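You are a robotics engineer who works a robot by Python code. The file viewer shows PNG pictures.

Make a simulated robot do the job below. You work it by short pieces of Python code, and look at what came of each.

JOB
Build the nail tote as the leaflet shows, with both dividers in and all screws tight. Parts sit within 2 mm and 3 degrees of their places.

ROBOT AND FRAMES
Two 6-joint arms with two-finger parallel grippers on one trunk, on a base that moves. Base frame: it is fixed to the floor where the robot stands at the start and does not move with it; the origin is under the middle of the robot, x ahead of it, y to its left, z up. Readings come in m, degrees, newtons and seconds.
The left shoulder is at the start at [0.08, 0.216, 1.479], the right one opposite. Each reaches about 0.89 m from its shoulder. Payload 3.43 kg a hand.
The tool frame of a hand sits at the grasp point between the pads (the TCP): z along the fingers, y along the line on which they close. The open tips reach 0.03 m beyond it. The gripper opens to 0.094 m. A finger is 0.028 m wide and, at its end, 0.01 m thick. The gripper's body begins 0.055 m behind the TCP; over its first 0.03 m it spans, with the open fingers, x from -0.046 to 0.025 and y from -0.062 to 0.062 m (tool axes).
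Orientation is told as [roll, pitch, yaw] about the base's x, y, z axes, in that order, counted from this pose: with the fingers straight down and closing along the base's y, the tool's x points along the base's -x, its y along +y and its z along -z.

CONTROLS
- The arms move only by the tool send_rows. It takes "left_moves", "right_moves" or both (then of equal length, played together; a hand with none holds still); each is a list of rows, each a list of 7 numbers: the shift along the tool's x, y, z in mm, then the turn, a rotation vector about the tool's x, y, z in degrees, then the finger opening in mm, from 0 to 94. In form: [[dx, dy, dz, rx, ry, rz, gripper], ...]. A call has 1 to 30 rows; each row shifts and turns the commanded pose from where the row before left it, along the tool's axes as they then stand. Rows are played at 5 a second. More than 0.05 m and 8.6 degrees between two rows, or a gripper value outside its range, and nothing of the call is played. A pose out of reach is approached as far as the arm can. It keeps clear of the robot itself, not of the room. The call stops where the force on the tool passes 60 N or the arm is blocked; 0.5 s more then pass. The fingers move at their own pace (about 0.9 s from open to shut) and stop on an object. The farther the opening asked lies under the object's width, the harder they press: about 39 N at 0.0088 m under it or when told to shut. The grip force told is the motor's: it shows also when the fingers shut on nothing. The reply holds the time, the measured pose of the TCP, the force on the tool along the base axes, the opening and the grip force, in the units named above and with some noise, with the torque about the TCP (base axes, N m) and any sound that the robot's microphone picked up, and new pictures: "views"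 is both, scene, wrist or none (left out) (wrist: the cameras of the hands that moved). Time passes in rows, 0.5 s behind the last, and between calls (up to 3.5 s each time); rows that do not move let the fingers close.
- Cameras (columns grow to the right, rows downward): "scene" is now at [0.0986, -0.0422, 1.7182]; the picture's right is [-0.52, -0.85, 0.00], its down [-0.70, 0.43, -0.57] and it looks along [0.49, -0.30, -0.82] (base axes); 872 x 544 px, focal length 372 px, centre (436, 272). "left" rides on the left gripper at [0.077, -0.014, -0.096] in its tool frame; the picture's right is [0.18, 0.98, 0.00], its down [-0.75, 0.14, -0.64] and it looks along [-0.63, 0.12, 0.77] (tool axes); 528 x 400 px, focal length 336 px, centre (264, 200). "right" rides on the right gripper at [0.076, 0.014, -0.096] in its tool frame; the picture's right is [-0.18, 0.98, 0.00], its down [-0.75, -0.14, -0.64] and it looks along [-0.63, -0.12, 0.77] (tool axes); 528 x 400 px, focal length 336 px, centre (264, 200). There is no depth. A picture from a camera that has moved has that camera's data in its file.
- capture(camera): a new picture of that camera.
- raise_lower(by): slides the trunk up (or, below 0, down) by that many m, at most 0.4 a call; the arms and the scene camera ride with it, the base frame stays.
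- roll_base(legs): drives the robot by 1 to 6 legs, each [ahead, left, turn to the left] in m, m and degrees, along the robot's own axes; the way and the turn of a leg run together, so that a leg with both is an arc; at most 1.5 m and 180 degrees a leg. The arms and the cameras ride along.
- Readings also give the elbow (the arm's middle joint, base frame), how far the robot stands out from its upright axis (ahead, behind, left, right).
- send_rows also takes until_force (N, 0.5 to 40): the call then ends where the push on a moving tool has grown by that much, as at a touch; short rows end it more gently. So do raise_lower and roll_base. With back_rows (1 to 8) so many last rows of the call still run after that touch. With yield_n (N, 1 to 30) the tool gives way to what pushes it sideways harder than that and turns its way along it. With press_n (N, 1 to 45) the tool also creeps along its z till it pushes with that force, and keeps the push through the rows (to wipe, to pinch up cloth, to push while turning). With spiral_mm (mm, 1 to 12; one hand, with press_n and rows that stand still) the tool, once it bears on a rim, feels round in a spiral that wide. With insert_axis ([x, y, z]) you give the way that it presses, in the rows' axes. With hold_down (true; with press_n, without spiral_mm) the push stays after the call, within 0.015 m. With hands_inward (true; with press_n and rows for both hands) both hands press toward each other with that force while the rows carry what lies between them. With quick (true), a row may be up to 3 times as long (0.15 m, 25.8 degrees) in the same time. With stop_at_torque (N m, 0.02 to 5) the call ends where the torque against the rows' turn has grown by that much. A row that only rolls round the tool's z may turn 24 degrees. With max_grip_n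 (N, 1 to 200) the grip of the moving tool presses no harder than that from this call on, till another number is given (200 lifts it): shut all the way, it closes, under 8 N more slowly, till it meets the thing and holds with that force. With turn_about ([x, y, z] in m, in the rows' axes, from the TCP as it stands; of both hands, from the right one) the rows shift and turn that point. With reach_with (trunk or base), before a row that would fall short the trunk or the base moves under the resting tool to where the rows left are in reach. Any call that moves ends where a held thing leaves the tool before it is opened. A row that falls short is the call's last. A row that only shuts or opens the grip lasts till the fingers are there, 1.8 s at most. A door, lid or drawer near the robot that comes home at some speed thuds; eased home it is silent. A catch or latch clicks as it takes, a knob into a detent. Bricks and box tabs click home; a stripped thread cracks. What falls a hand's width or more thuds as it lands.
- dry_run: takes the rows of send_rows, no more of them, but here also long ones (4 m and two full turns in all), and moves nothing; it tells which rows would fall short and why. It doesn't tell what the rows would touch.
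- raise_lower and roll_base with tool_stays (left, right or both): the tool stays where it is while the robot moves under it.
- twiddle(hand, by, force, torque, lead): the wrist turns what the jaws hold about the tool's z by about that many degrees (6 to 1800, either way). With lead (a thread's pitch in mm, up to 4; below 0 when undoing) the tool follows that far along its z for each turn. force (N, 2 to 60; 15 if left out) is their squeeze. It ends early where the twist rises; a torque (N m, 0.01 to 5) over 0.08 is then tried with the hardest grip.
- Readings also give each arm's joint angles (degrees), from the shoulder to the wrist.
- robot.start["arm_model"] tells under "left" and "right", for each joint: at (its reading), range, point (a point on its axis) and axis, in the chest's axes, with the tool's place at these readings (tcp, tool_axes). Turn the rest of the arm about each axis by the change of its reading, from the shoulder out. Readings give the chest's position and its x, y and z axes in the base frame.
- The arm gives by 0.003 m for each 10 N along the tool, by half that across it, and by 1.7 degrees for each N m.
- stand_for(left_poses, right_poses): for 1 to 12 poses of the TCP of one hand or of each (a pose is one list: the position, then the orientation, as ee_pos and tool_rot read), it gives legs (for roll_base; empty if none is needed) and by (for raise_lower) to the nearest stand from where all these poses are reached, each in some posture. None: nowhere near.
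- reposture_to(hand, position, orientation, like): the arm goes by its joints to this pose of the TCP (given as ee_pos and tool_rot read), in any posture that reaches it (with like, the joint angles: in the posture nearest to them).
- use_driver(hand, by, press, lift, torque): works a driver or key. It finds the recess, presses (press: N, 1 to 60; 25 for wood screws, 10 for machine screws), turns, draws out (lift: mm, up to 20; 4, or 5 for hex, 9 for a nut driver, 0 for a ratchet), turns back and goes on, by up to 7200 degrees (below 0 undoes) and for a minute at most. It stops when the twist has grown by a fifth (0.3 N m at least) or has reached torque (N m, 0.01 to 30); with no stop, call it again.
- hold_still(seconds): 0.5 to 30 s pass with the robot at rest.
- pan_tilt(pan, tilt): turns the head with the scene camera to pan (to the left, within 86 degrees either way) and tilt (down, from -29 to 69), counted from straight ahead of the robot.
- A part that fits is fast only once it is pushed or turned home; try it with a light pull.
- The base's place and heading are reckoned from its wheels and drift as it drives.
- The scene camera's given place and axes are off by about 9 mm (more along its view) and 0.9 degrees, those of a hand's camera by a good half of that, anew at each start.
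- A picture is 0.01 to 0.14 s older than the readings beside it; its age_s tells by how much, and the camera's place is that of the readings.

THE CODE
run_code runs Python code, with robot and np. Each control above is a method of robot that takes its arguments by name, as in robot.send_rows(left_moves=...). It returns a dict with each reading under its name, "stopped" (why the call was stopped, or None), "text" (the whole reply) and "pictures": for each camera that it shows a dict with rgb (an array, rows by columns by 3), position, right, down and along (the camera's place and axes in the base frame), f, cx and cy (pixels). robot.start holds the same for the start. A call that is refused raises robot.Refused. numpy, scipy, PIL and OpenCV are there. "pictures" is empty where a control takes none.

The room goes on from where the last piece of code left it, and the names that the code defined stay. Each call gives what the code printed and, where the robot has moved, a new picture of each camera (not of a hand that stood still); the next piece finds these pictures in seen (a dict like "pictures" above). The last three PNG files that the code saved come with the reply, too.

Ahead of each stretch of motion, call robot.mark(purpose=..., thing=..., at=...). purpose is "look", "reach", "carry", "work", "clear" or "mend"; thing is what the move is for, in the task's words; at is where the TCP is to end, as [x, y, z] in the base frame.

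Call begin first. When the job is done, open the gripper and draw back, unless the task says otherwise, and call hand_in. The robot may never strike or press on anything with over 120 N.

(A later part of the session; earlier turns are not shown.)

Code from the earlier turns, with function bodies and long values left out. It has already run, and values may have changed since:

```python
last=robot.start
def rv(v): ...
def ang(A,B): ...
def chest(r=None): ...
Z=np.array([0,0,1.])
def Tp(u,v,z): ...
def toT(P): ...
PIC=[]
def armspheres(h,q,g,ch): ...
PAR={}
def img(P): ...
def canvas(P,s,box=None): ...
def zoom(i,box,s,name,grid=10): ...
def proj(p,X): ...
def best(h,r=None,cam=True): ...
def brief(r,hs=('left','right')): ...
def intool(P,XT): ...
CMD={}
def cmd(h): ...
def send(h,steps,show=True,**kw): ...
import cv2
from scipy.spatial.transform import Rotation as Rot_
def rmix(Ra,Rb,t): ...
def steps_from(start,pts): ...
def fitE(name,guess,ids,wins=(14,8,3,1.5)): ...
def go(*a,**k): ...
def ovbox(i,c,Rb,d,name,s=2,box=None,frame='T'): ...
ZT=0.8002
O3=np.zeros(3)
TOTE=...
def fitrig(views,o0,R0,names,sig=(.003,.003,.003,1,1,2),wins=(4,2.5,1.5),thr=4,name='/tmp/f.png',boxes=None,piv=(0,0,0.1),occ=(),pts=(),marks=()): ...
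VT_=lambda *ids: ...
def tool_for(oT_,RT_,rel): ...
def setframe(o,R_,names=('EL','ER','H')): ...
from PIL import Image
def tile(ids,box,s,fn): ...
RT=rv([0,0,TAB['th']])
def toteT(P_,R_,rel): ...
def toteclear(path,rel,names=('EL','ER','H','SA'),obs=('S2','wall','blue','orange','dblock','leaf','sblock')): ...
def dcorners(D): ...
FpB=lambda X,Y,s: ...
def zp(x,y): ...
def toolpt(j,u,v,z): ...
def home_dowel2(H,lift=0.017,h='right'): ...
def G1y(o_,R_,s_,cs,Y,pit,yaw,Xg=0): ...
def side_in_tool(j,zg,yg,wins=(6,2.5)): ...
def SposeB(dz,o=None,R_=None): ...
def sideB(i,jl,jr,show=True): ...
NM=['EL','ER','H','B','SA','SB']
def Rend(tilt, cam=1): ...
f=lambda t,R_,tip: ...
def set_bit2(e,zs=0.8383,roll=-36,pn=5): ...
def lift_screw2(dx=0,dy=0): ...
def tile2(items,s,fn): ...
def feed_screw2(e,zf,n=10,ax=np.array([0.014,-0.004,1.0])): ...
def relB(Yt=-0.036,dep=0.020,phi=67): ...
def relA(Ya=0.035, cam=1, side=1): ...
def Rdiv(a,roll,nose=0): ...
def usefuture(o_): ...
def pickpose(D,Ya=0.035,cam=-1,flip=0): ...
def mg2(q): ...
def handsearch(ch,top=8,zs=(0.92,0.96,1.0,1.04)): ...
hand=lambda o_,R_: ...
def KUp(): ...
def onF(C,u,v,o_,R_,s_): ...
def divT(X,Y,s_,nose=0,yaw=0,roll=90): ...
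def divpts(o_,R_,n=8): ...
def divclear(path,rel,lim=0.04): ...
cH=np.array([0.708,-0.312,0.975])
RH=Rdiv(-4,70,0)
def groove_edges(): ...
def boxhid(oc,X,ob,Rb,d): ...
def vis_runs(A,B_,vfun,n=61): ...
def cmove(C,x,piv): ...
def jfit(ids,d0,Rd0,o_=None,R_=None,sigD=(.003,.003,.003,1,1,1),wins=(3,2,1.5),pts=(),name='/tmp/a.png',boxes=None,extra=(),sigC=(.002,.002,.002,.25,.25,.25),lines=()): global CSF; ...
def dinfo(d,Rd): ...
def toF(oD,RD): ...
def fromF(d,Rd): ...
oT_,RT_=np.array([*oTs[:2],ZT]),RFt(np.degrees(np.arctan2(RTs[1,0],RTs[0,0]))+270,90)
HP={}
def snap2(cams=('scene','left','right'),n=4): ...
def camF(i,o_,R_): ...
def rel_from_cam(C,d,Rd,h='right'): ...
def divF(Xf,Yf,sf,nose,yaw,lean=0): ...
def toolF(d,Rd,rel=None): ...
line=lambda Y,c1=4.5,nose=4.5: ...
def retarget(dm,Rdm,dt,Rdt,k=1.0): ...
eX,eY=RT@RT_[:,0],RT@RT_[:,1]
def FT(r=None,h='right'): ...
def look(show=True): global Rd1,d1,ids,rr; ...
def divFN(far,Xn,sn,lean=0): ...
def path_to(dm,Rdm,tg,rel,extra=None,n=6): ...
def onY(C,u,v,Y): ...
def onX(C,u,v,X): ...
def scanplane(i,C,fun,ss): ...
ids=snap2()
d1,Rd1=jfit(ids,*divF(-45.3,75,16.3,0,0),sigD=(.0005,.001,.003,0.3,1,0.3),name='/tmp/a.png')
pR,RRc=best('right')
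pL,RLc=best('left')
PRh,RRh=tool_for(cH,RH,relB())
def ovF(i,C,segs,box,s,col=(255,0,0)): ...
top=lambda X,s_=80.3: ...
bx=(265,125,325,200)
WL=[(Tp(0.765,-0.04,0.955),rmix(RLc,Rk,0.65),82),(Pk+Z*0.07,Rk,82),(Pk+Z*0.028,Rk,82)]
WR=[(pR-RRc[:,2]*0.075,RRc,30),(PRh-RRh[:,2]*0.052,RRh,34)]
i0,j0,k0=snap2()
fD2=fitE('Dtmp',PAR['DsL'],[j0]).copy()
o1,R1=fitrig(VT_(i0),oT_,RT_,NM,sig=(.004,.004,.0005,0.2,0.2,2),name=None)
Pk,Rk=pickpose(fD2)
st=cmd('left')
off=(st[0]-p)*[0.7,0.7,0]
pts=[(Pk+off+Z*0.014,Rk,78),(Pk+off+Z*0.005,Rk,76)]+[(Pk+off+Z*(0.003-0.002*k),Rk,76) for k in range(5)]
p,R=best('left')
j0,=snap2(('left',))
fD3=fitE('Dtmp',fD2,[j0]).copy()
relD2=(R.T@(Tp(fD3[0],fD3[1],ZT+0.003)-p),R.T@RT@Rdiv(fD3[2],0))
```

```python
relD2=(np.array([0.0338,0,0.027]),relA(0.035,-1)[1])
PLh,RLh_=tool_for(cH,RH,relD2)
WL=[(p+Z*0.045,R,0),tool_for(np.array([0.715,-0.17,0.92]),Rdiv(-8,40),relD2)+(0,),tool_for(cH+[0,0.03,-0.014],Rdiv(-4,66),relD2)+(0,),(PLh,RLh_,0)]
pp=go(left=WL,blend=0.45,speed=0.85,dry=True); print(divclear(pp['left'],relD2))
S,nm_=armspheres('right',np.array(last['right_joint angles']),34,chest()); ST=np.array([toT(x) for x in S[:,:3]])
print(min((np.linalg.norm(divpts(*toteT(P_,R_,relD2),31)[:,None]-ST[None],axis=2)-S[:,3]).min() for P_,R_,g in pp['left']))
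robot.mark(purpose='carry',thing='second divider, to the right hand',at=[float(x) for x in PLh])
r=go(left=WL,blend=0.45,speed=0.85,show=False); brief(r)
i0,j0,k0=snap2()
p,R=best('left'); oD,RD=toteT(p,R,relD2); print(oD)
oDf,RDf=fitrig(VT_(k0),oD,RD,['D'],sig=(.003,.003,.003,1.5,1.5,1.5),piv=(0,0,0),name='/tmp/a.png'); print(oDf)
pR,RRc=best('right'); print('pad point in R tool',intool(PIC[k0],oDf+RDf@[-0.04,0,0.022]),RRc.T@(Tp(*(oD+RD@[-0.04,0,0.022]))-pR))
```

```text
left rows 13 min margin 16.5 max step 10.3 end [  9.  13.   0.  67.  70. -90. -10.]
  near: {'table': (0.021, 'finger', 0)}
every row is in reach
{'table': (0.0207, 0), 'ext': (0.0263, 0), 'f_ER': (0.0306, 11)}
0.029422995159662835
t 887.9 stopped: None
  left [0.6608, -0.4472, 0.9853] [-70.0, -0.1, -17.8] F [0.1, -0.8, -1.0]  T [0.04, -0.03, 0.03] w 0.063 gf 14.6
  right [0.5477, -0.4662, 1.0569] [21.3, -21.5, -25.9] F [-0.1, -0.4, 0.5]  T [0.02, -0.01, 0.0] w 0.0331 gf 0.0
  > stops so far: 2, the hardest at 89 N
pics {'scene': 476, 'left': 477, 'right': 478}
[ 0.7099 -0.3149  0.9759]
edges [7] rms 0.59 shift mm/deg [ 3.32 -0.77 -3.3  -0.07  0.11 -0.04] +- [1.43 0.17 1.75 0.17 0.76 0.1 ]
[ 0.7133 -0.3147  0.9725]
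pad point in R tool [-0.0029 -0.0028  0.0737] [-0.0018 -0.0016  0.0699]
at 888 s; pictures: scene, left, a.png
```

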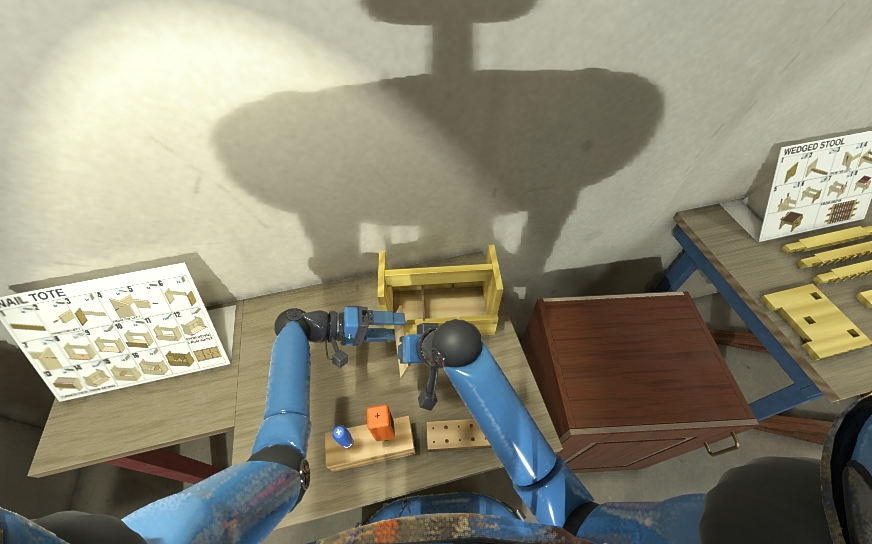

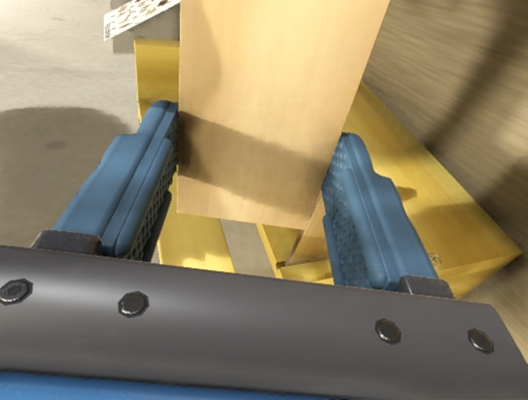

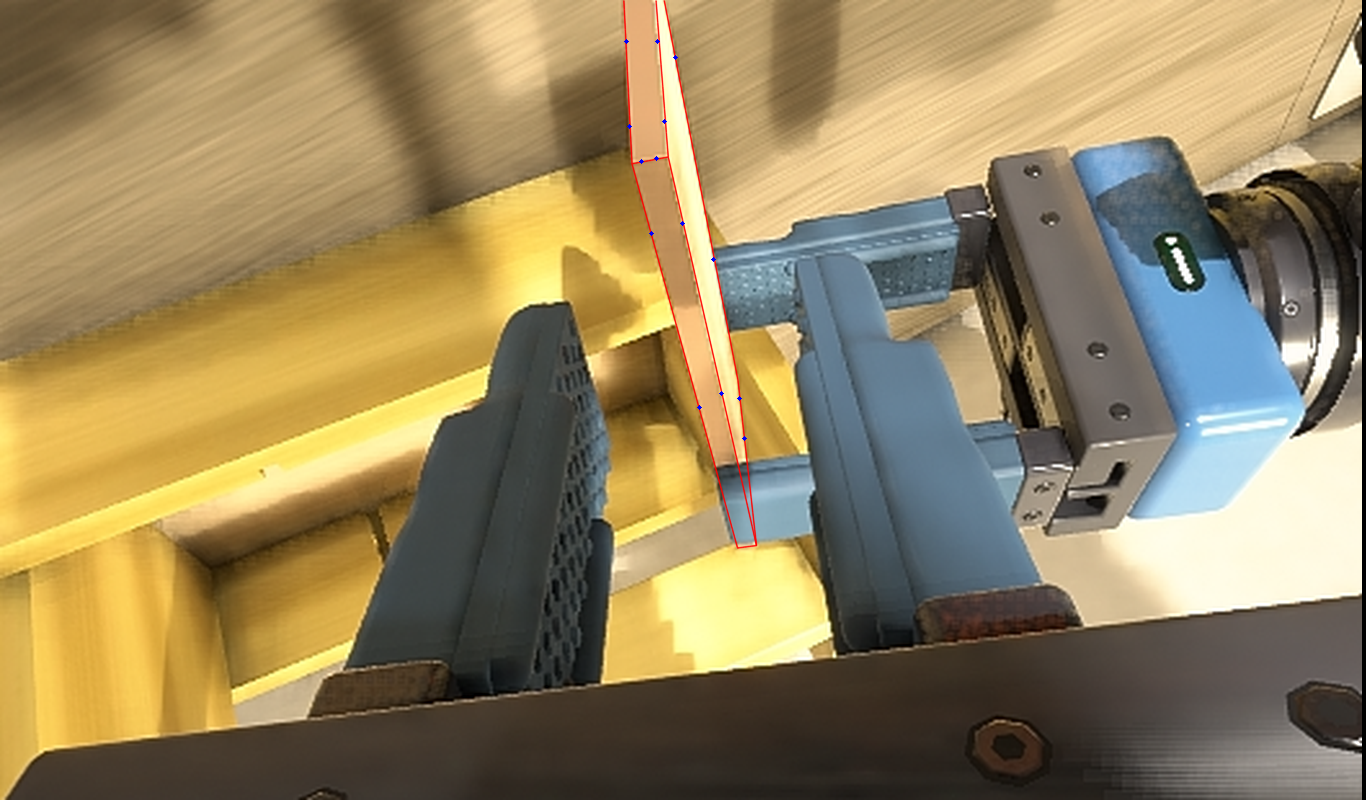

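```python
PRh,RRh=tool_for(oD+(oDf-oD)*0.3,RD,relB()); print(RRc.T@(PRh-pR))
PRh=PRh+RRc[:,1]*(-0.0026-(RRc.T@(PRh-pR))[1])
CMD.pop('right',None)
robot.mark(purpose='reach',thing='second divider, from the left hand',at=[float(x) for x in PRh])
r=go(right=[(PRh,RRh,22)],speed=0.6)
i0,j0,k0=snap2()
p,R=best('left'); oD,RD=toteT(p,R,relD2)
oDf,RDf=fitrig(VT_(k0),oD,RD,['D'],sig=(.003,.003,.003,1.5,1.5,1.5),piv=(0,0,0),wins=(6,4,2.5,1.5),name='/tmp/a.png'); print(oDf)
pR,RRc=best('right'); print('pad point in R tool',intool(PIC[k0],oDf+RDf@[-0.04,0,0.022]),RRc.T@(Tp(*(oD+RD@[-0.04,0,0.022]))-pR))
```

```text
[-0.002  -0.0019  0.053 ]
right rows 3 min margin 30.5 max step 5.4 end [-33.  -1.   0. 109.   6. -78.  31.]
t 888.8 stopped: None
  left [0.6626, -0.4477, 0.9842] [-69.9, -0.1, -17.8] F [0.2, -0.3, -0.6]  T [0.0, -0.02, -0.01] w 0.063 gf 14.5
  right [0.5713, -0.4603, 1.0106] [21.5, -21.9, -25.9] F [0.1, 0.0, 0.7]  T [-0.03, 0.0, -0.03] w 0.0219 gf 0.1
  > stops so far: 2, the hardest at 89 N
   right T [ 0.6601 -0.325   1.0107] err mm [-2.3  0.9 -0.1] deg 0.22
pics {'scene': 479, 'left': 480, 'right': 481}
edges [6] rms 0.61 shift mm/deg [ 2.08  0.88 -4.07 -0.07  0.27  0.07] +- [0.99 0.2  1.49 0.14 0.89 0.17]
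[ 0.7118 -0.3118  0.9712]
pad point in R tool [-0.0017  0.0014  0.0224] [-0.001   0.0013  0.0189]
at 889 s; pictures: scene, right, a.png
```

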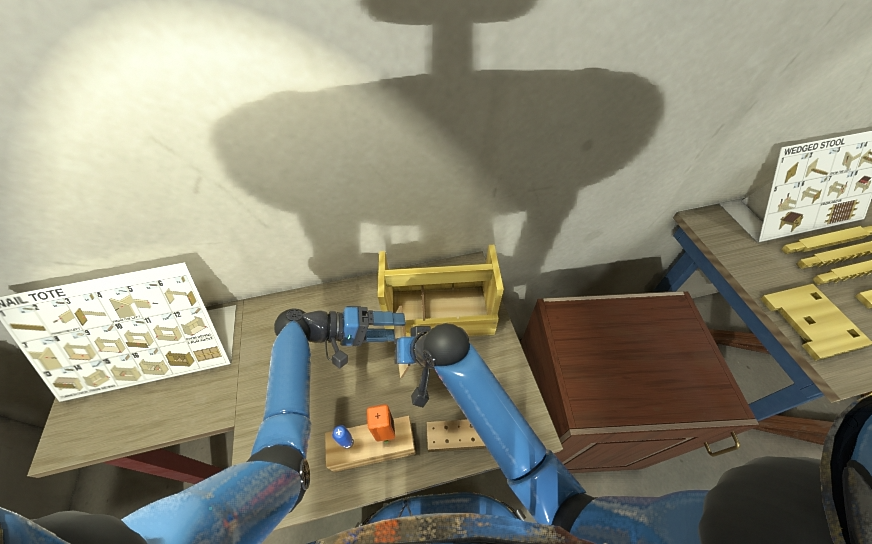

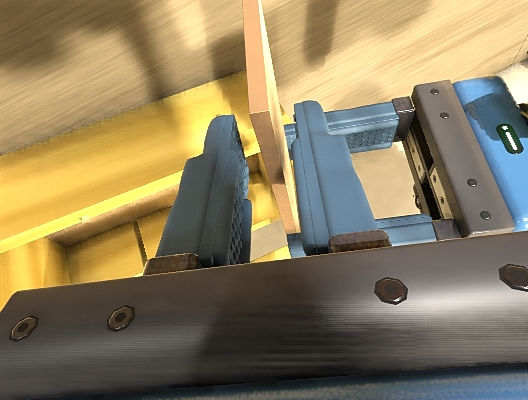

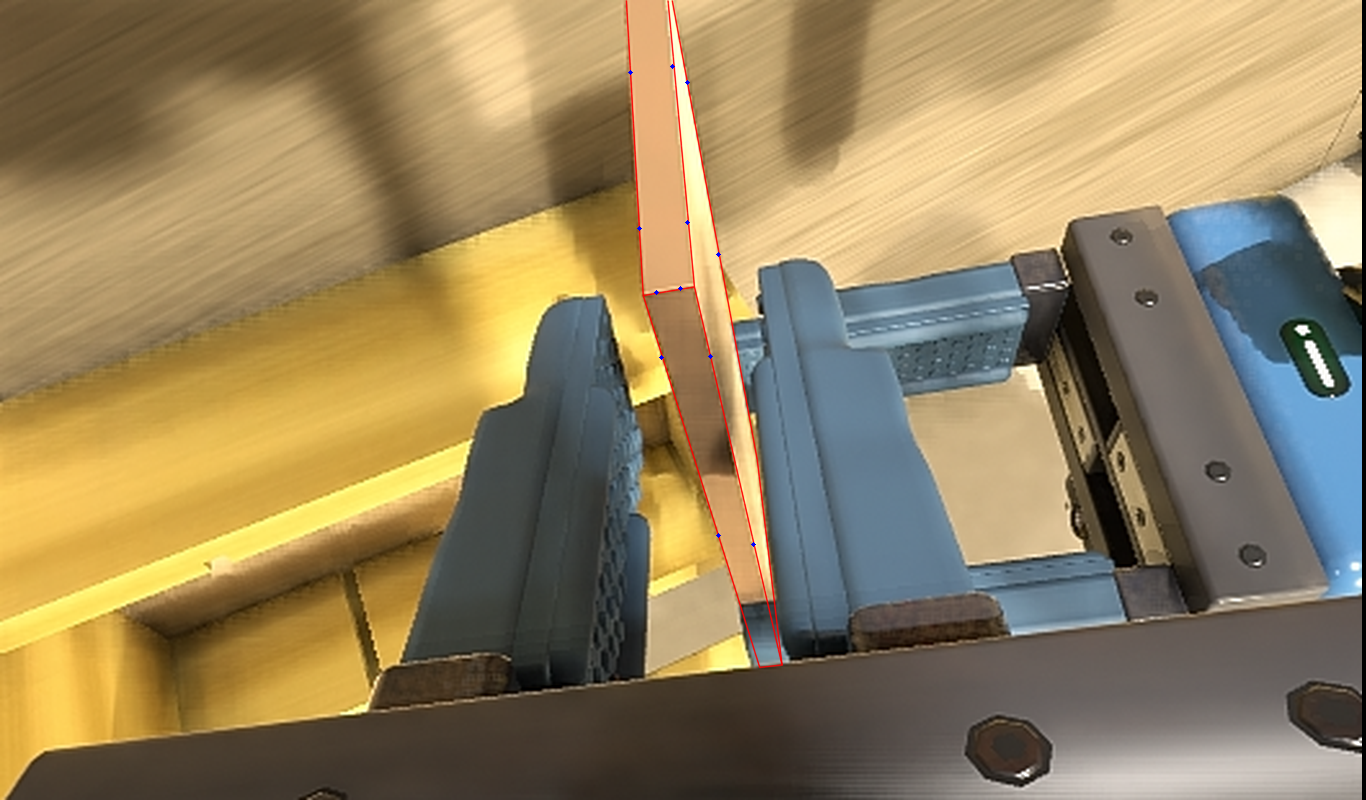

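```python
r=send('right',[(RRc[:,1]*0.0007,O3,0),(O3,O3,0)]+[(O3,O3,0)],max_grip_n=200)
assert last['right_grip_width']<0.0105 and last['right_grip_force']>30
pL,RLc=best('left'); pR,RRc=best('right'); oD,RD=toteT(pL,RLc,relD2)
relR0=(RRc.T@(Tp(*oD)-pR),RRc.T@RT@RD); print(relR0[0],relB()[0],Rot_.from_matrix(relB()[1].T@relR0[1]).as_rotvec(degrees=True))
robot.mark(purpose='clear',thing='second divider',at=[float(x) for x in pL-RLc[:,2]*0.11])
r=send('left',[(O3,O3,80)],max_grip_n=200)
CMD.pop('left',None)
r=go(left=[(pL-RLc[:,2]*0.10+RLc[:,0]*0.025,RLc,80)])
rr=(np.array([relR0[0][0],0.0004,relR0[0][2]]),relB()[1]@rv([-0.2,-0.3,0.3]))
look()
```

```text
t 890.2 stopped: None
  left [0.6624, -0.4477, 0.9844] [-69.9, -0.1, -17.8] F [0.3, -0.4, -0.5] [0.32, -0.05, -0.17] T [0.01, -0.06, 0.04] w 0.063 gf 14.4
  right [0.5727, -0.4599, 1.0097] [21.5, -21.9, -25.9] F [-0.8, 0.1, -0.7] [0.25, 0.17, -0.04] T [-0.02, 0.01, -0.02] w 0.0091 gf 38.9
  > stops so far: 2, the hardest at 89 N
[-0.0276  0.0007  0.0537] [-0.0284  0.      0.0541] [ 0.1697  0.0668 -0.1287]
t 891.0 stopped: None
  left [0.6625, -0.4478, 0.9841] [-69.9, -0.1, -17.8] F [0.4, 0.0, -0.2] [-0.05, 0.38, -0.02] T [0.0, 0.02, 0.01] w 0.0799 gf 0.1
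  right [0.5727, -0.4598, 1.0097] [21.5, -21.9, -25.9] F [0.7, 0.5, -0.9] [0.12, -0.08, -0.15] T [-0.01, -0.02, -0.01] w 0.0091 gf 38.9
  > stops so far: 2, the hardest at 89 N
left rows 4 min margin 11.0 max step 5.0 end [  22.   10.    0.   77.   69. -104.   -9.]
t 892.3 stopped: None
  left [0.6636, -0.3478, 1.0178] [-69.9, -0.2, -17.7] F [0.4, -0.6, -0.8]  T [-0.05, 0.02, 0.0] w 0.0799 gf 0.0
  right [0.5726, -0.4599, 1.0096] [21.5, -21.9, -25.9] F [-0.4, -0.7, 0.6]  T [0.01, 0.05, 0.0] w 0.0091 gf 39.4
  > stops so far: 2, the hardest at 89 N
   left T [ 0.7248 -0.1942  1.0177] err mm [-1.1  1.6 -0.8] deg 0.03
pics {'scene': 482, 'left': 483, 'right': 484}
far-bottom [-117.71  -95.7   145.35] near-bottom [-100.86 -244.74  143.51] yaw 6.45 nose -0.70 lean-right 19.69
edges [{'T': 18, 'G': 0, 'D': 6}, {'T': 23, 'G': 2, 'D': 3}, {'T': 6, 'G': 2, 'D': 6}] rms 0.73 shift [-1.25 -0.45  0.65  0.63  0.75  0.38] +- [0.29 0.36 0.25 0.17 0.17 0.17]
cam shifts [array([-0. ,  0.2, -0.2, -0. ,  0. ,  0. ]), array([-0.5,  0.5,  0.9,  0.1, -0.1,  0.1]), array([-0.3, -1.1,  0.6, -0.1,  0.4,  0.4])]
far-bottom [-118.01  -97.42  145.17] near-bottom [ -99.56 -246.28  144.83] yaw 7.07 nose -0.13 lean-right 20.31
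rel [-27.6   0.4  55. ] [0.05 0.24 0.36]
at 892 s; pictures: scene, right, left, a.png
```

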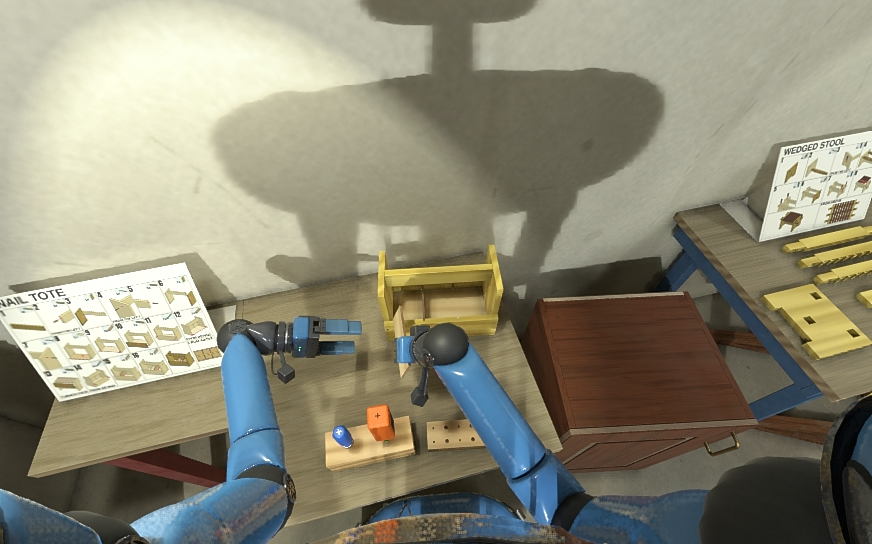

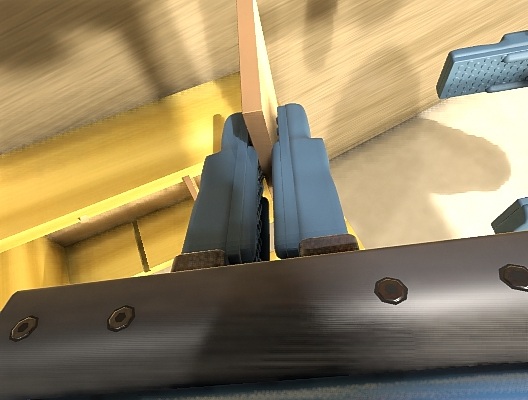

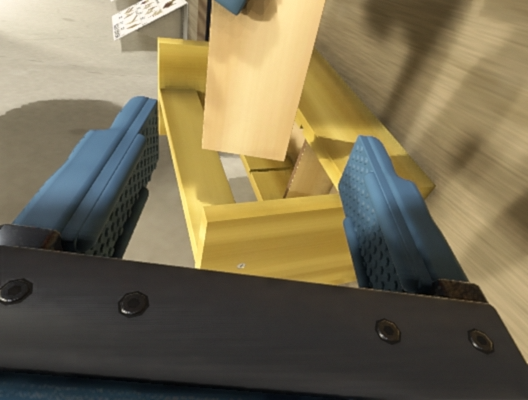

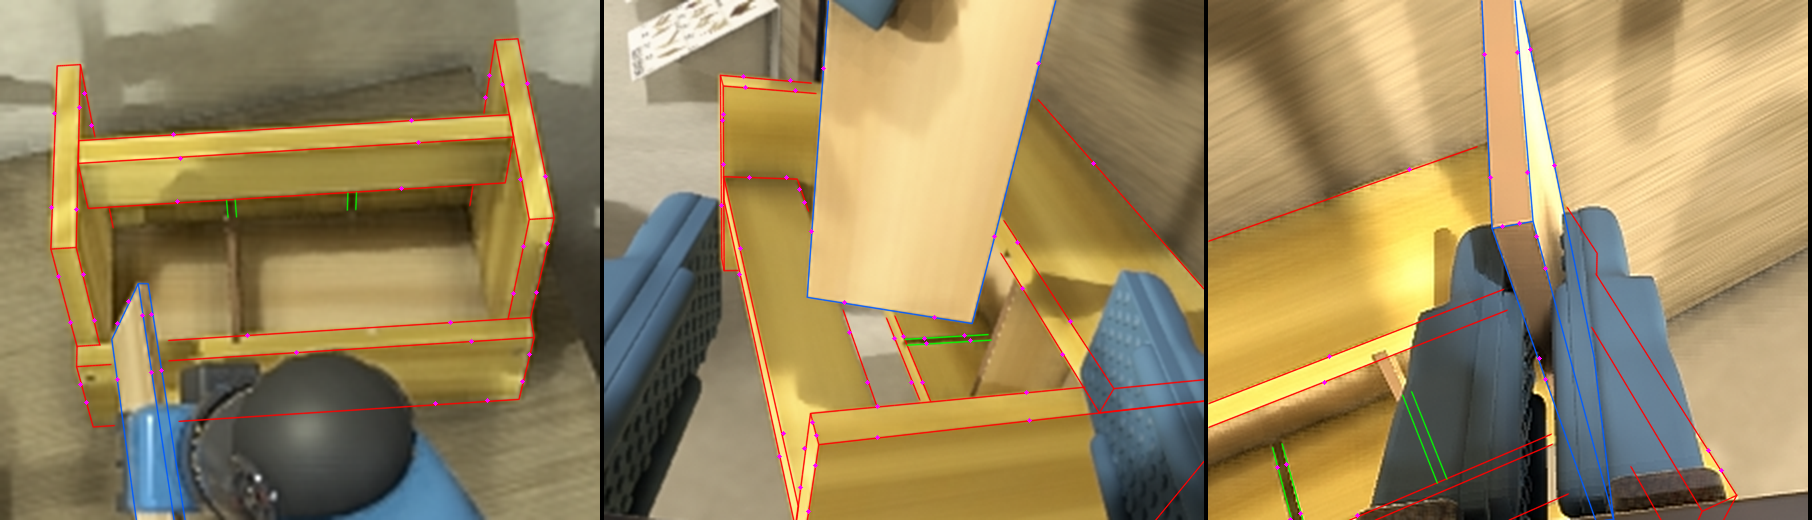

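```python
relR=(rr[0]+[0,0,-0.0004],rr[1]@rv([-0.1,-0.3,0])); rr=relR
def look(show=True,**k):
    global ids,d1,Rd1,rr
    ids=snap2(); d0,Rd0=toF(*toteT(*HP[ids[2]],rr)); dinfo(d0,Rd0)
    d1,Rd1=jfit(ids,d0,Rd0,name='/tmp/a.png' if show else None,extra=[TOTE['D1']],**k); dinfo(d1,Rd1)
    rr=rel_from_cam(CSF[2],d1,Rd1); print('rel',(rr[0]*1e3).round(1),Rot_.from_matrix(relB()[1].T@rr[1]).as_rotvec(degrees=True).round(2))
setframe(oT_,RT_,NM+['D1'])
XS=45
WR=[toolF(*divF(XS-40,-72,122,2.5,0,6))+(0,),toolF(*divF(XS,-42,98.5,4.5,-3))+(0,),toolF(*divF(XS-0.5,-25,line(-25)+0.8,4.5,-3))+(0,)]
CMD.pop('right',None)
pp=go(right=WR,blend=0.4,speed=0.7,dry=True); print(divclear(pp['right'],relR))
robot.mark(purpose='carry',thing='second divider, under the handle into the right grooves',at=[float(x) for x in toolF(*divF(XS,75,16,0,0))[0]])
r=go(right=WR,blend=0.4,speed=0.7,show=False); brief(r)
look()
```

```text
right rows 6 min margin 28.0 max step 6.4 end [-21.   7.   0.  96.  -8. -85.  24.]
every row is in reach
{'f_SA': (0.0057, 5), 'f_H': (0.0118, 5)}
t 894.0 stopped: None
  left [0.664, -0.3482, 1.0175] [-69.9, -0.2, -17.8] F [0.2, -0.3, 0.3]  T [-0.02, 0.0, 0.04] w 0.0799 gf 0.0
  right [0.5919, -0.598, 0.9738] [0.1, -18.3, -27.3] F [0.4, 0.2, -0.3]  T [0.03, 0.01, 0.03] w 0.0091 gf 39.1
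  > stops so far: 2, the hardest at 89 N
pics {'scene': 485, 'left': 486, 'right': 487}
far-bottom [ 43.77 -25.65  93.33] near-bottom [  35.92 -174.97  105.2 ] yaw -3.01 nose 4.54 lean-right 0.12
edges [{'T': 17, 'G': 0, 'D': 0}, {'T': 24, 'G': 2, 'D': 4}, {'T': 14, 'G': 1, 'D': 6}] rms 0.73 shift [-1.05  0.64  0.9   0.03  0.23  0.23] +- [0.42 0.42 0.28 0.14 0.18 0.16]
cam shifts [array([ 0.1,  0.2, -0.3, -0.1, -0. ,  0. ]), array([-0.5,  0.8,  0.4,  0. , -0.1,  0.1]), array([-0.8, -0.1, -0.1, -0.1,  0.2,  0.1])]
far-bottom [ 42.76 -26.72  94.03] near-bottom [  35.5  -176.03  106.49] yaw -2.78 nose 4.77 lean-right 0.17
rel [-27.    0.6  53.2] [-0.19  0.1   0.43]
at 894 s; pictures: scene, right, a.png
```

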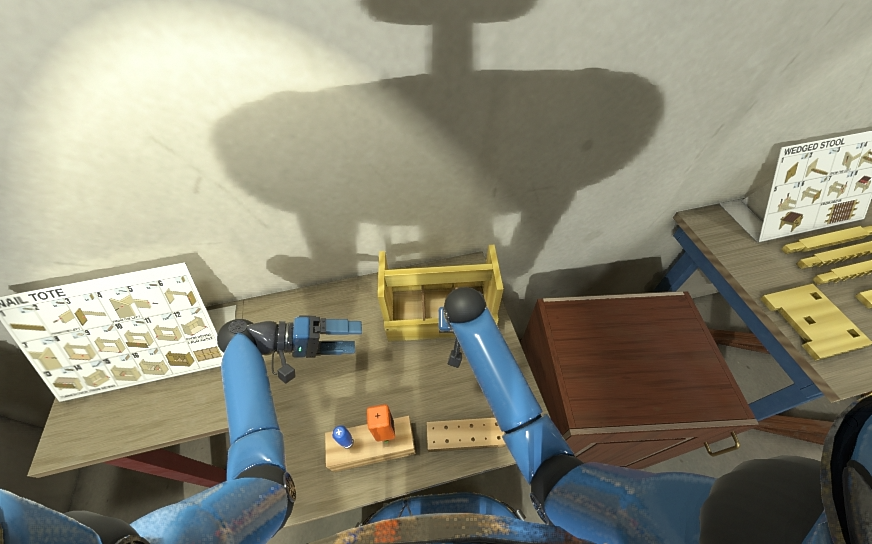

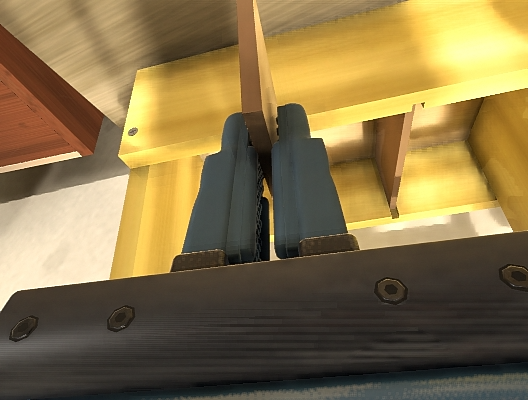

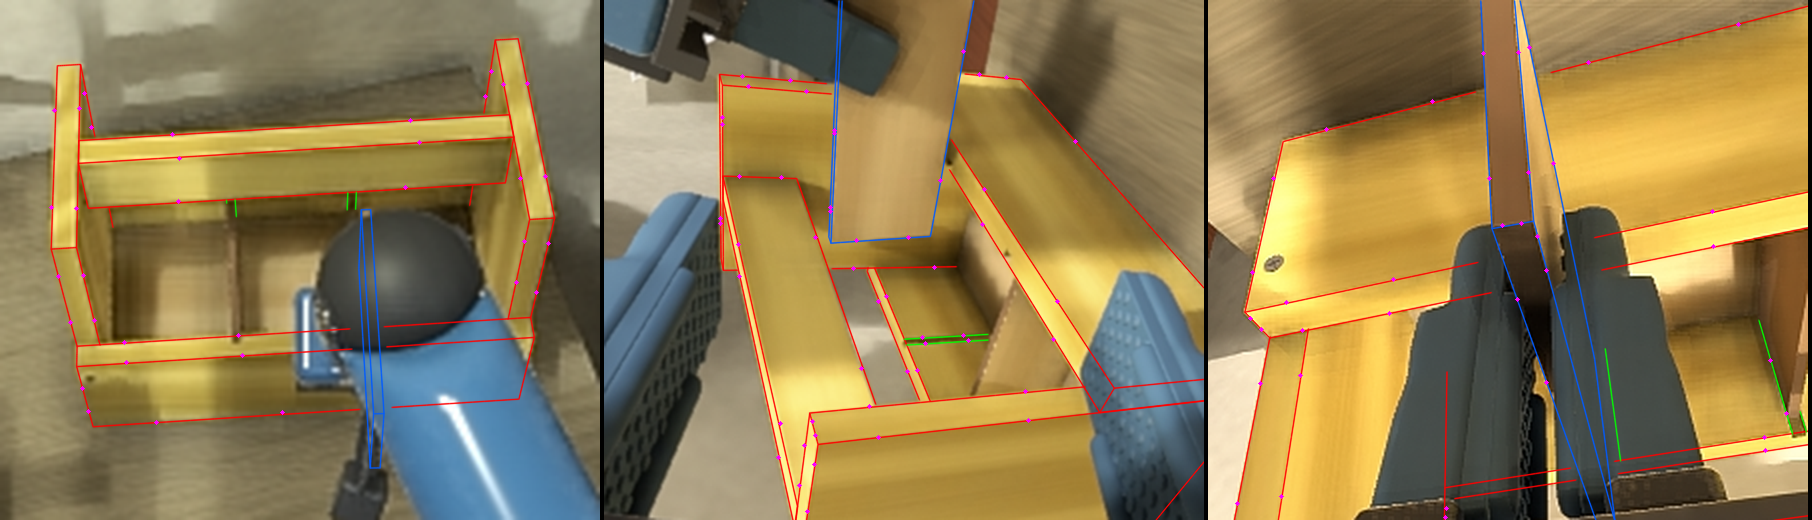

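```python
relR=rr
WR=[retarget(d1,Rd1,*divF(43.4,-17,line(-17),4.5,-3))+(0,),retarget(d1,Rd1,*divF(44.5,20,line(20),4.5,-3),0.8)+(0,),retarget(d1,Rd1,*divF(45.6,65.5,line(65.5),4.5,-3),0.7)+(0,)]
st=cmd('right'); pts=[WR[0]]+[(WR[0][0]+(WR[1][0]-WR[0][0])*t,WR[1][1],0) for t in (0.4,1)]+[(WR[1][0]+(WR[2][0]-WR[1][0])*t,WR[2][1],0) for t in (0.45,0.8,1)]
r=send('right',steps_from(st,pts)+[(O3,O3,0)]*2); print(FT())
look()
zoom(ids[1],(225,135,300,195),12,'/tmp/b.png',False);
```

```text
t 895.6 stopped: None
  left [0.664, -0.3482, 1.0175] [-69.9, -0.2, -17.8] F [0.5, 0.4, 0.1] [-0.32, 0.09, 0.66] T [-0.01, 0.01, -0.02] w 0.0799 gf 0.1
  right [0.6744, -0.637, 0.9635] [0.2, -18.3, -27.3] F [-0.4, 0.5, 0.2] [0.06, 0.51, -0.01] T [0.02, 0.04, -0.02] w 0.0091 gf 38.6
  > stops so far: 2, the hardest at 89 N
(array([-0.49, -0.15, -0.01]), array([-0.045,  0.002, -0.02 ]))
pics {'scene': 488, 'left': 489, 'right': 490}
far-bottom [45.74 65.23 82.93] near-bottom [ 38.16 -84.07  95.22] yaw -2.91 nose 4.70 lean-right -0.04
edges [{'T': 16, 'G': 0, 'D': 0}, {'T': 20, 'G': 2, 'D': 6}, {'T': 13, 'G': 2, 'D': 6}] rms 0.80 shift [-0.27  0.55  0.07  0.25  0.14  0.35] +- [0.29 0.23 0.31 0.12 0.2  0.14]
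cam shifts [array([ 0.1, -0.1, -0. , -0.1, -0. , -0. ]), array([-0.5,  0.4,  0.5,  0. , -0. ,  0.1]), array([-0.6,  0. ,  0.2,  0.1,  0.3,  0.3])]
far-bottom [44.57 64.93 82.85] near-bottom [ 37.92 -84.39  95.51] yaw -2.55 nose 4.84 lean-right 0.24
rel [-26.6   0.7  53. ] [-0.26  0.3   0.47]
at 896 s; pictures: scene, right, a.png, b.png
```

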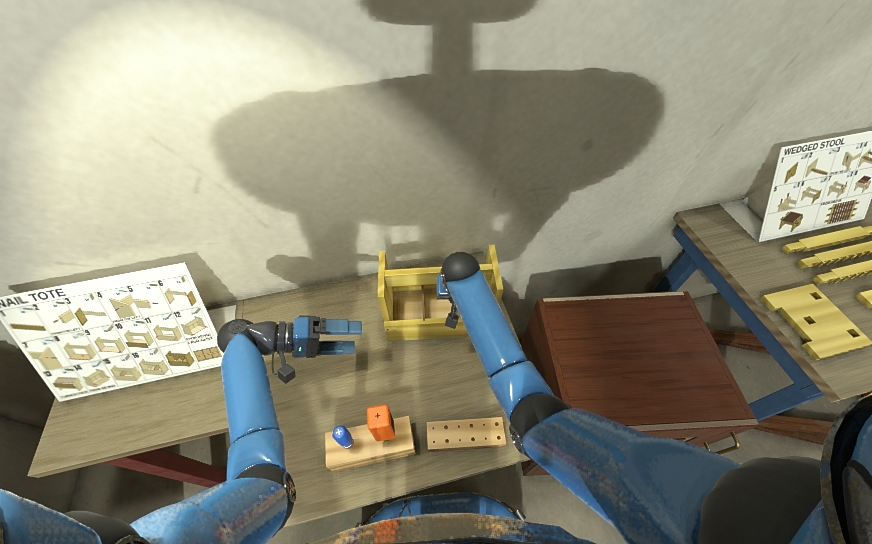

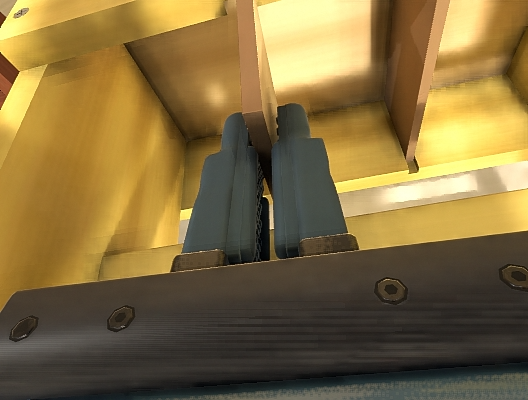

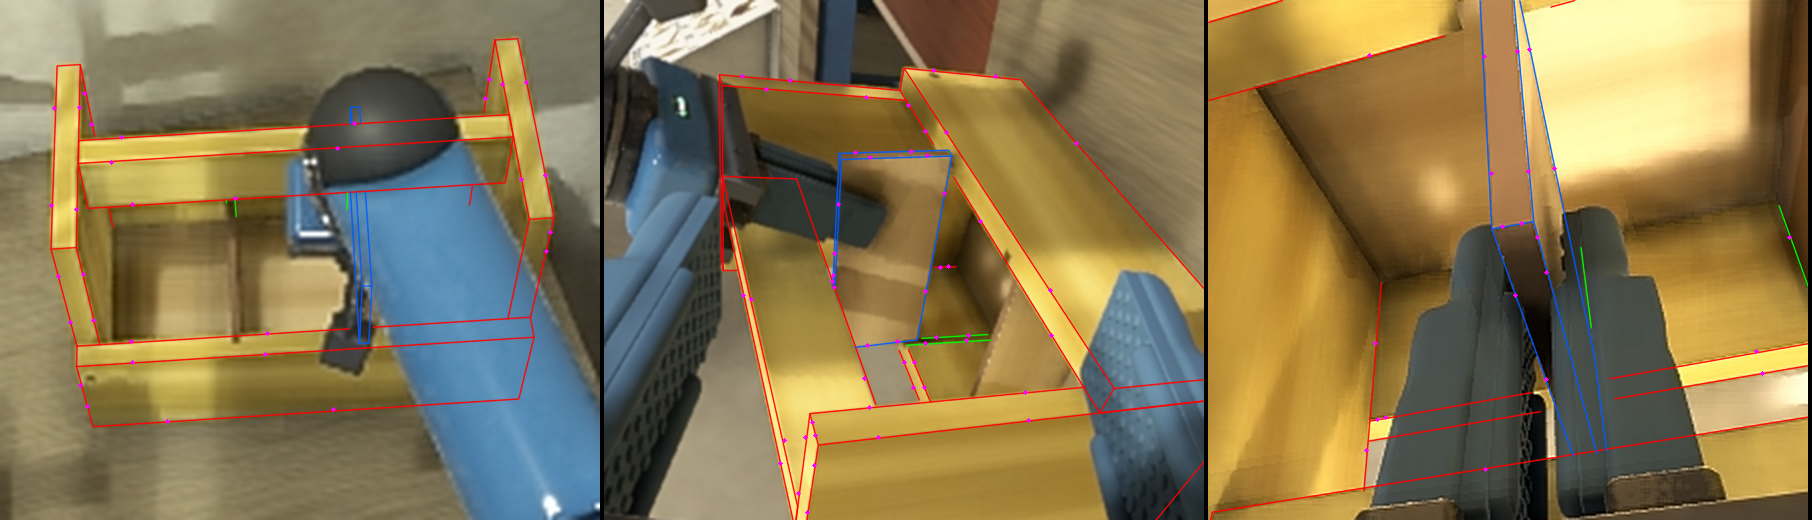

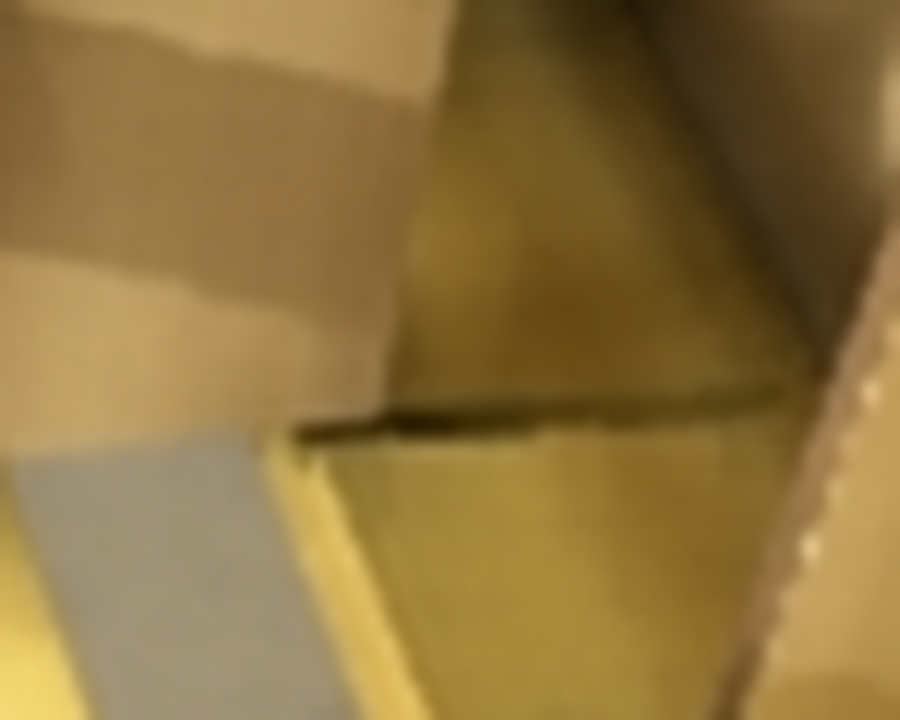

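```python
eL=RT@RT_@Rd1[:,0]
robot.mark(purpose='work',thing='second divider, far end into its groove',at=[float(x) for x in toolF(*divF(XS,75,83,3,0))[0]])
steps=[(eL*0.0015+eX*0.0004,O3,0),(eL*0.0012+eX*0.0004,O3,0)]+[(eL*0.0008,O3,0)]*6
r=send('right',steps,until_force=2.0); print(FT())
look()
zoom(ids[1],(225,135,300,195),12,'/tmp/b.png',False);
```

```text
t 897.8 stopped: stopped in row 8 (right hand): the force on the tool changed by as much as was asked; the commanded pose now lies on the row's line, as far along as the tool got
  left [0.6639, -0.3482, 1.0176] [-69.9, -0.2, -17.8] F [-0.4, 0.0, -0.1]  T [0.0, -0.02, 0.01] w 0.0799 gf 0.1
  right [0.6792, -0.6402, 0.9632] [0.2, -18.3, -27.3] F [-0.6, 0.1, -0.3]  T [0.0, 0.05, -0.02] w 0.0091 gf 38.8
  > stops so far: 2, the hardest at 89 N
  > stopped in row 8 (right hand): the force on the tool changed by as much as was asked; the commanded pose now lies on the row's line, as far along as the tool got
(array([ 0.15, -0.59, -0.3 ]), array([-0.046, -0.02 , -0.02 ]))
pics {'scene': 491, 'left': 492, 'right': 493}
far-bottom [46.07 69.8  83.02] near-bottom [ 38.61 -79.47  95.78] yaw -2.86 nose 4.88 lean-right -0.06
edges [{'T': 16, 'G': 0, 'D': 0}, {'T': 22, 'G': 2, 'D': 5}, {'T': 13, 'G': 2, 'D': 6}] rms 0.77 shift [-0.22 -0.06 -0.53  0.31  0.63  0.27] +- [0.31 0.22 0.32 0.12 0.22 0.14]
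cam shifts [array([ 0.2, -0.1, -0. , -0.1, -0. ,  0. ]), array([-0.4,  0.5,  0.5,  0. , -0. ,  0.1]), array([-0.1,  0.1,  0.4,  0.1,  0.3,  0.3])]
far-bottom [45.56 69.14 81.73] near-bottom [ 38.83 -80.02  96.13] yaw -2.58 nose 5.51 lean-right 0.27
rel [-25.9   0.7  53.4] [-0.23  1.01  0.44]
at 898 s; pictures: scene, right, a.png, b.png
```

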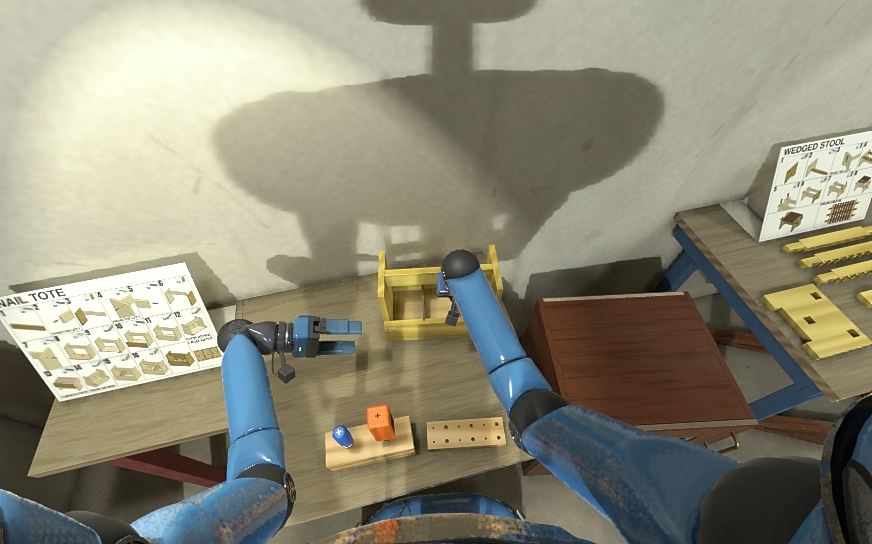

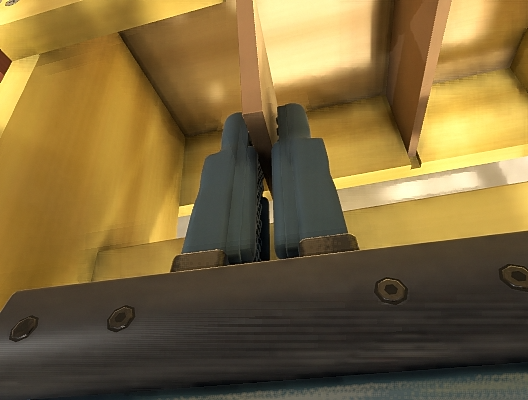

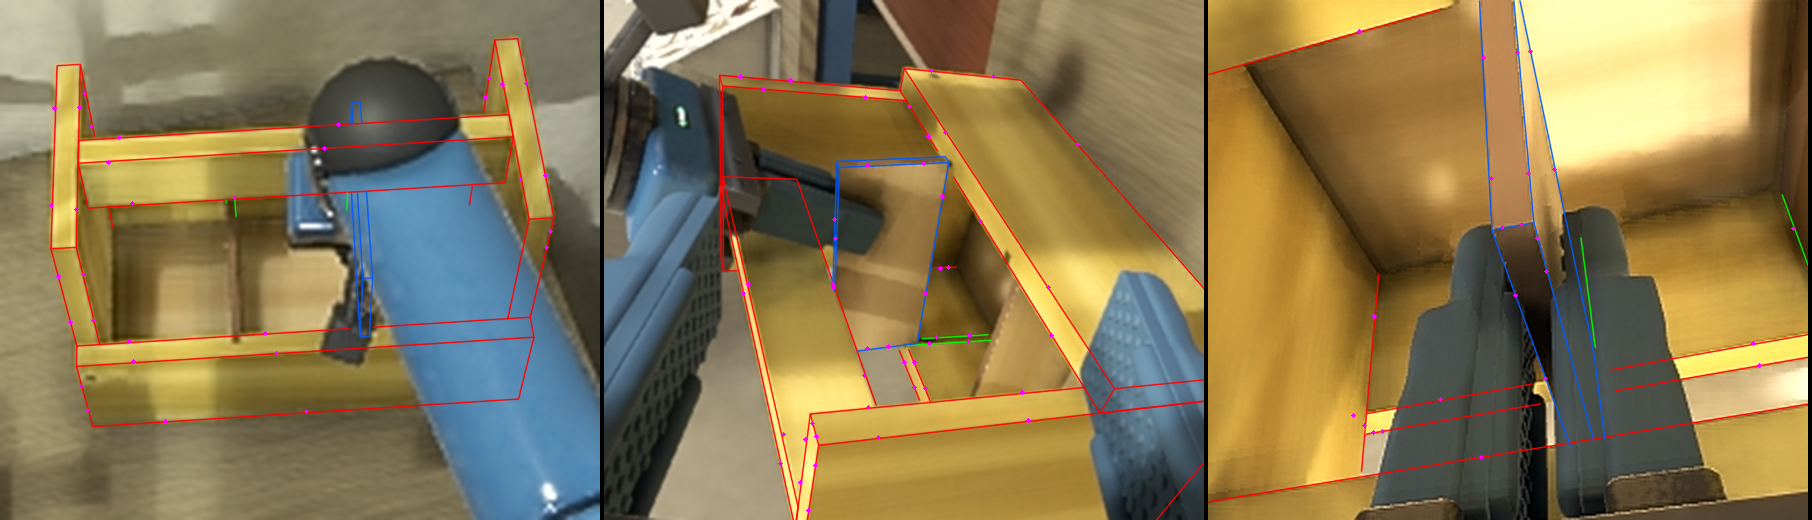

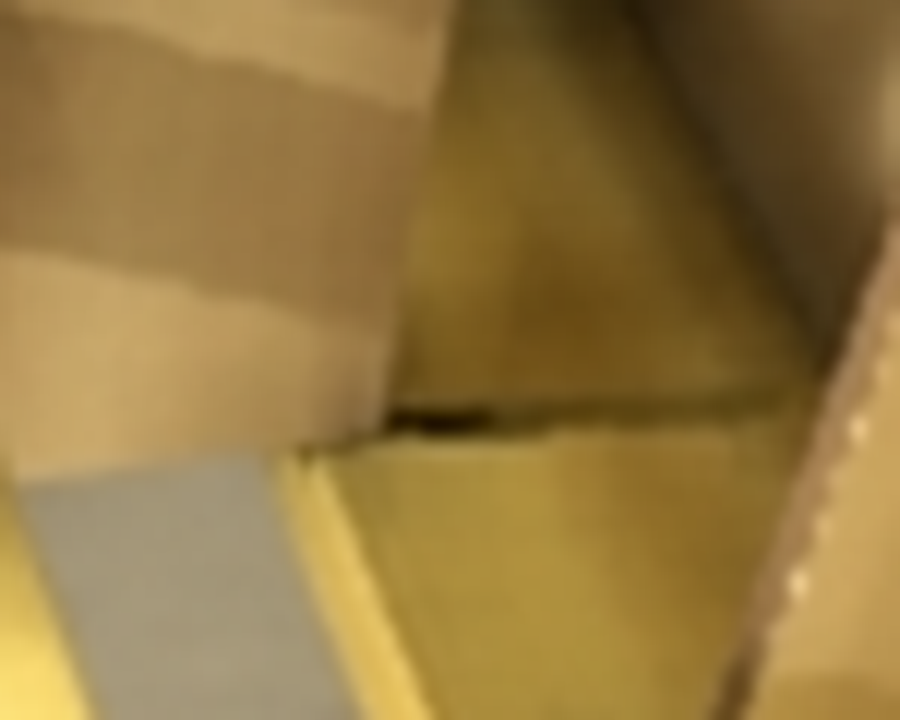

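```python
steps=[(eY*0.0006-eX*0.0003,O3,0)]+[(-eX*0.0005+eY*0.00014,O3,0)]*6+[(O3,O3,0)]*3
r=send('right',steps); print(FT()); look()
zoom(ids[1],(225,135,300,195),12,'/tmp/b.png',False);
```

```text
t 899.9 stopped: None
  left [0.664, -0.3482, 1.0176] [-69.9, -0.2, -17.8] F [0.4, -0.2, 0.3] [0.09, 0.23, 0.21] T [-0.02, 0.0, -0.01] w 0.0799 gf 0.1
  right [0.6813, -0.6378, 0.9628] [0.2, -18.3, -27.3] F [0.4, 0.1, 0.2] [-0.27, -0.66, 0.09] T [0.0, 0.03, 0.0] w 0.0091 gf 38.7
  > stops so far: 2, the hardest at 89 N
(array([0.71, 0.02, 0.09]), array([-0.027, -0.012, -0.   ]))
pics {'scene': 494, 'left': 495, 'right': 496}
far-bottom [43.24 69.96 80.52] near-bottom [ 35.56 -79.11  95.32] yaw -2.95 nose 5.66 lean-right -0.05
edges [{'T': 16, 'G': 0, 'D': 0}, {'T': 20, 'G': 2, 'D': 5}, {'T': 11, 'G': 2, 'D': 6}] rms 0.83 shift [ 0.62 -0.78  0.2   0.13  0.2  -0.15] +- [0.31 0.22 0.31 0.12 0.21 0.13]
cam shifts [array([ 0.2, -0.3,  0. , -0.1, -0. ,  0. ]), array([-0.4,  0.5,  0.4,  0. , -0. ,  0.1]), array([0.1, 0.6, 0.8, 0.2, 0.3, 0.3])]
far-bottom [44.17 70.41 80.41] near-bottom [ 36.1  -78.58  95.73] yaw -3.10 nose 5.86 lean-right 0.06
rel [-25.7   0.1  53.7] [-0.41  1.36 -0.06]
at 900 s; pictures: scene, a.png, b.png
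```

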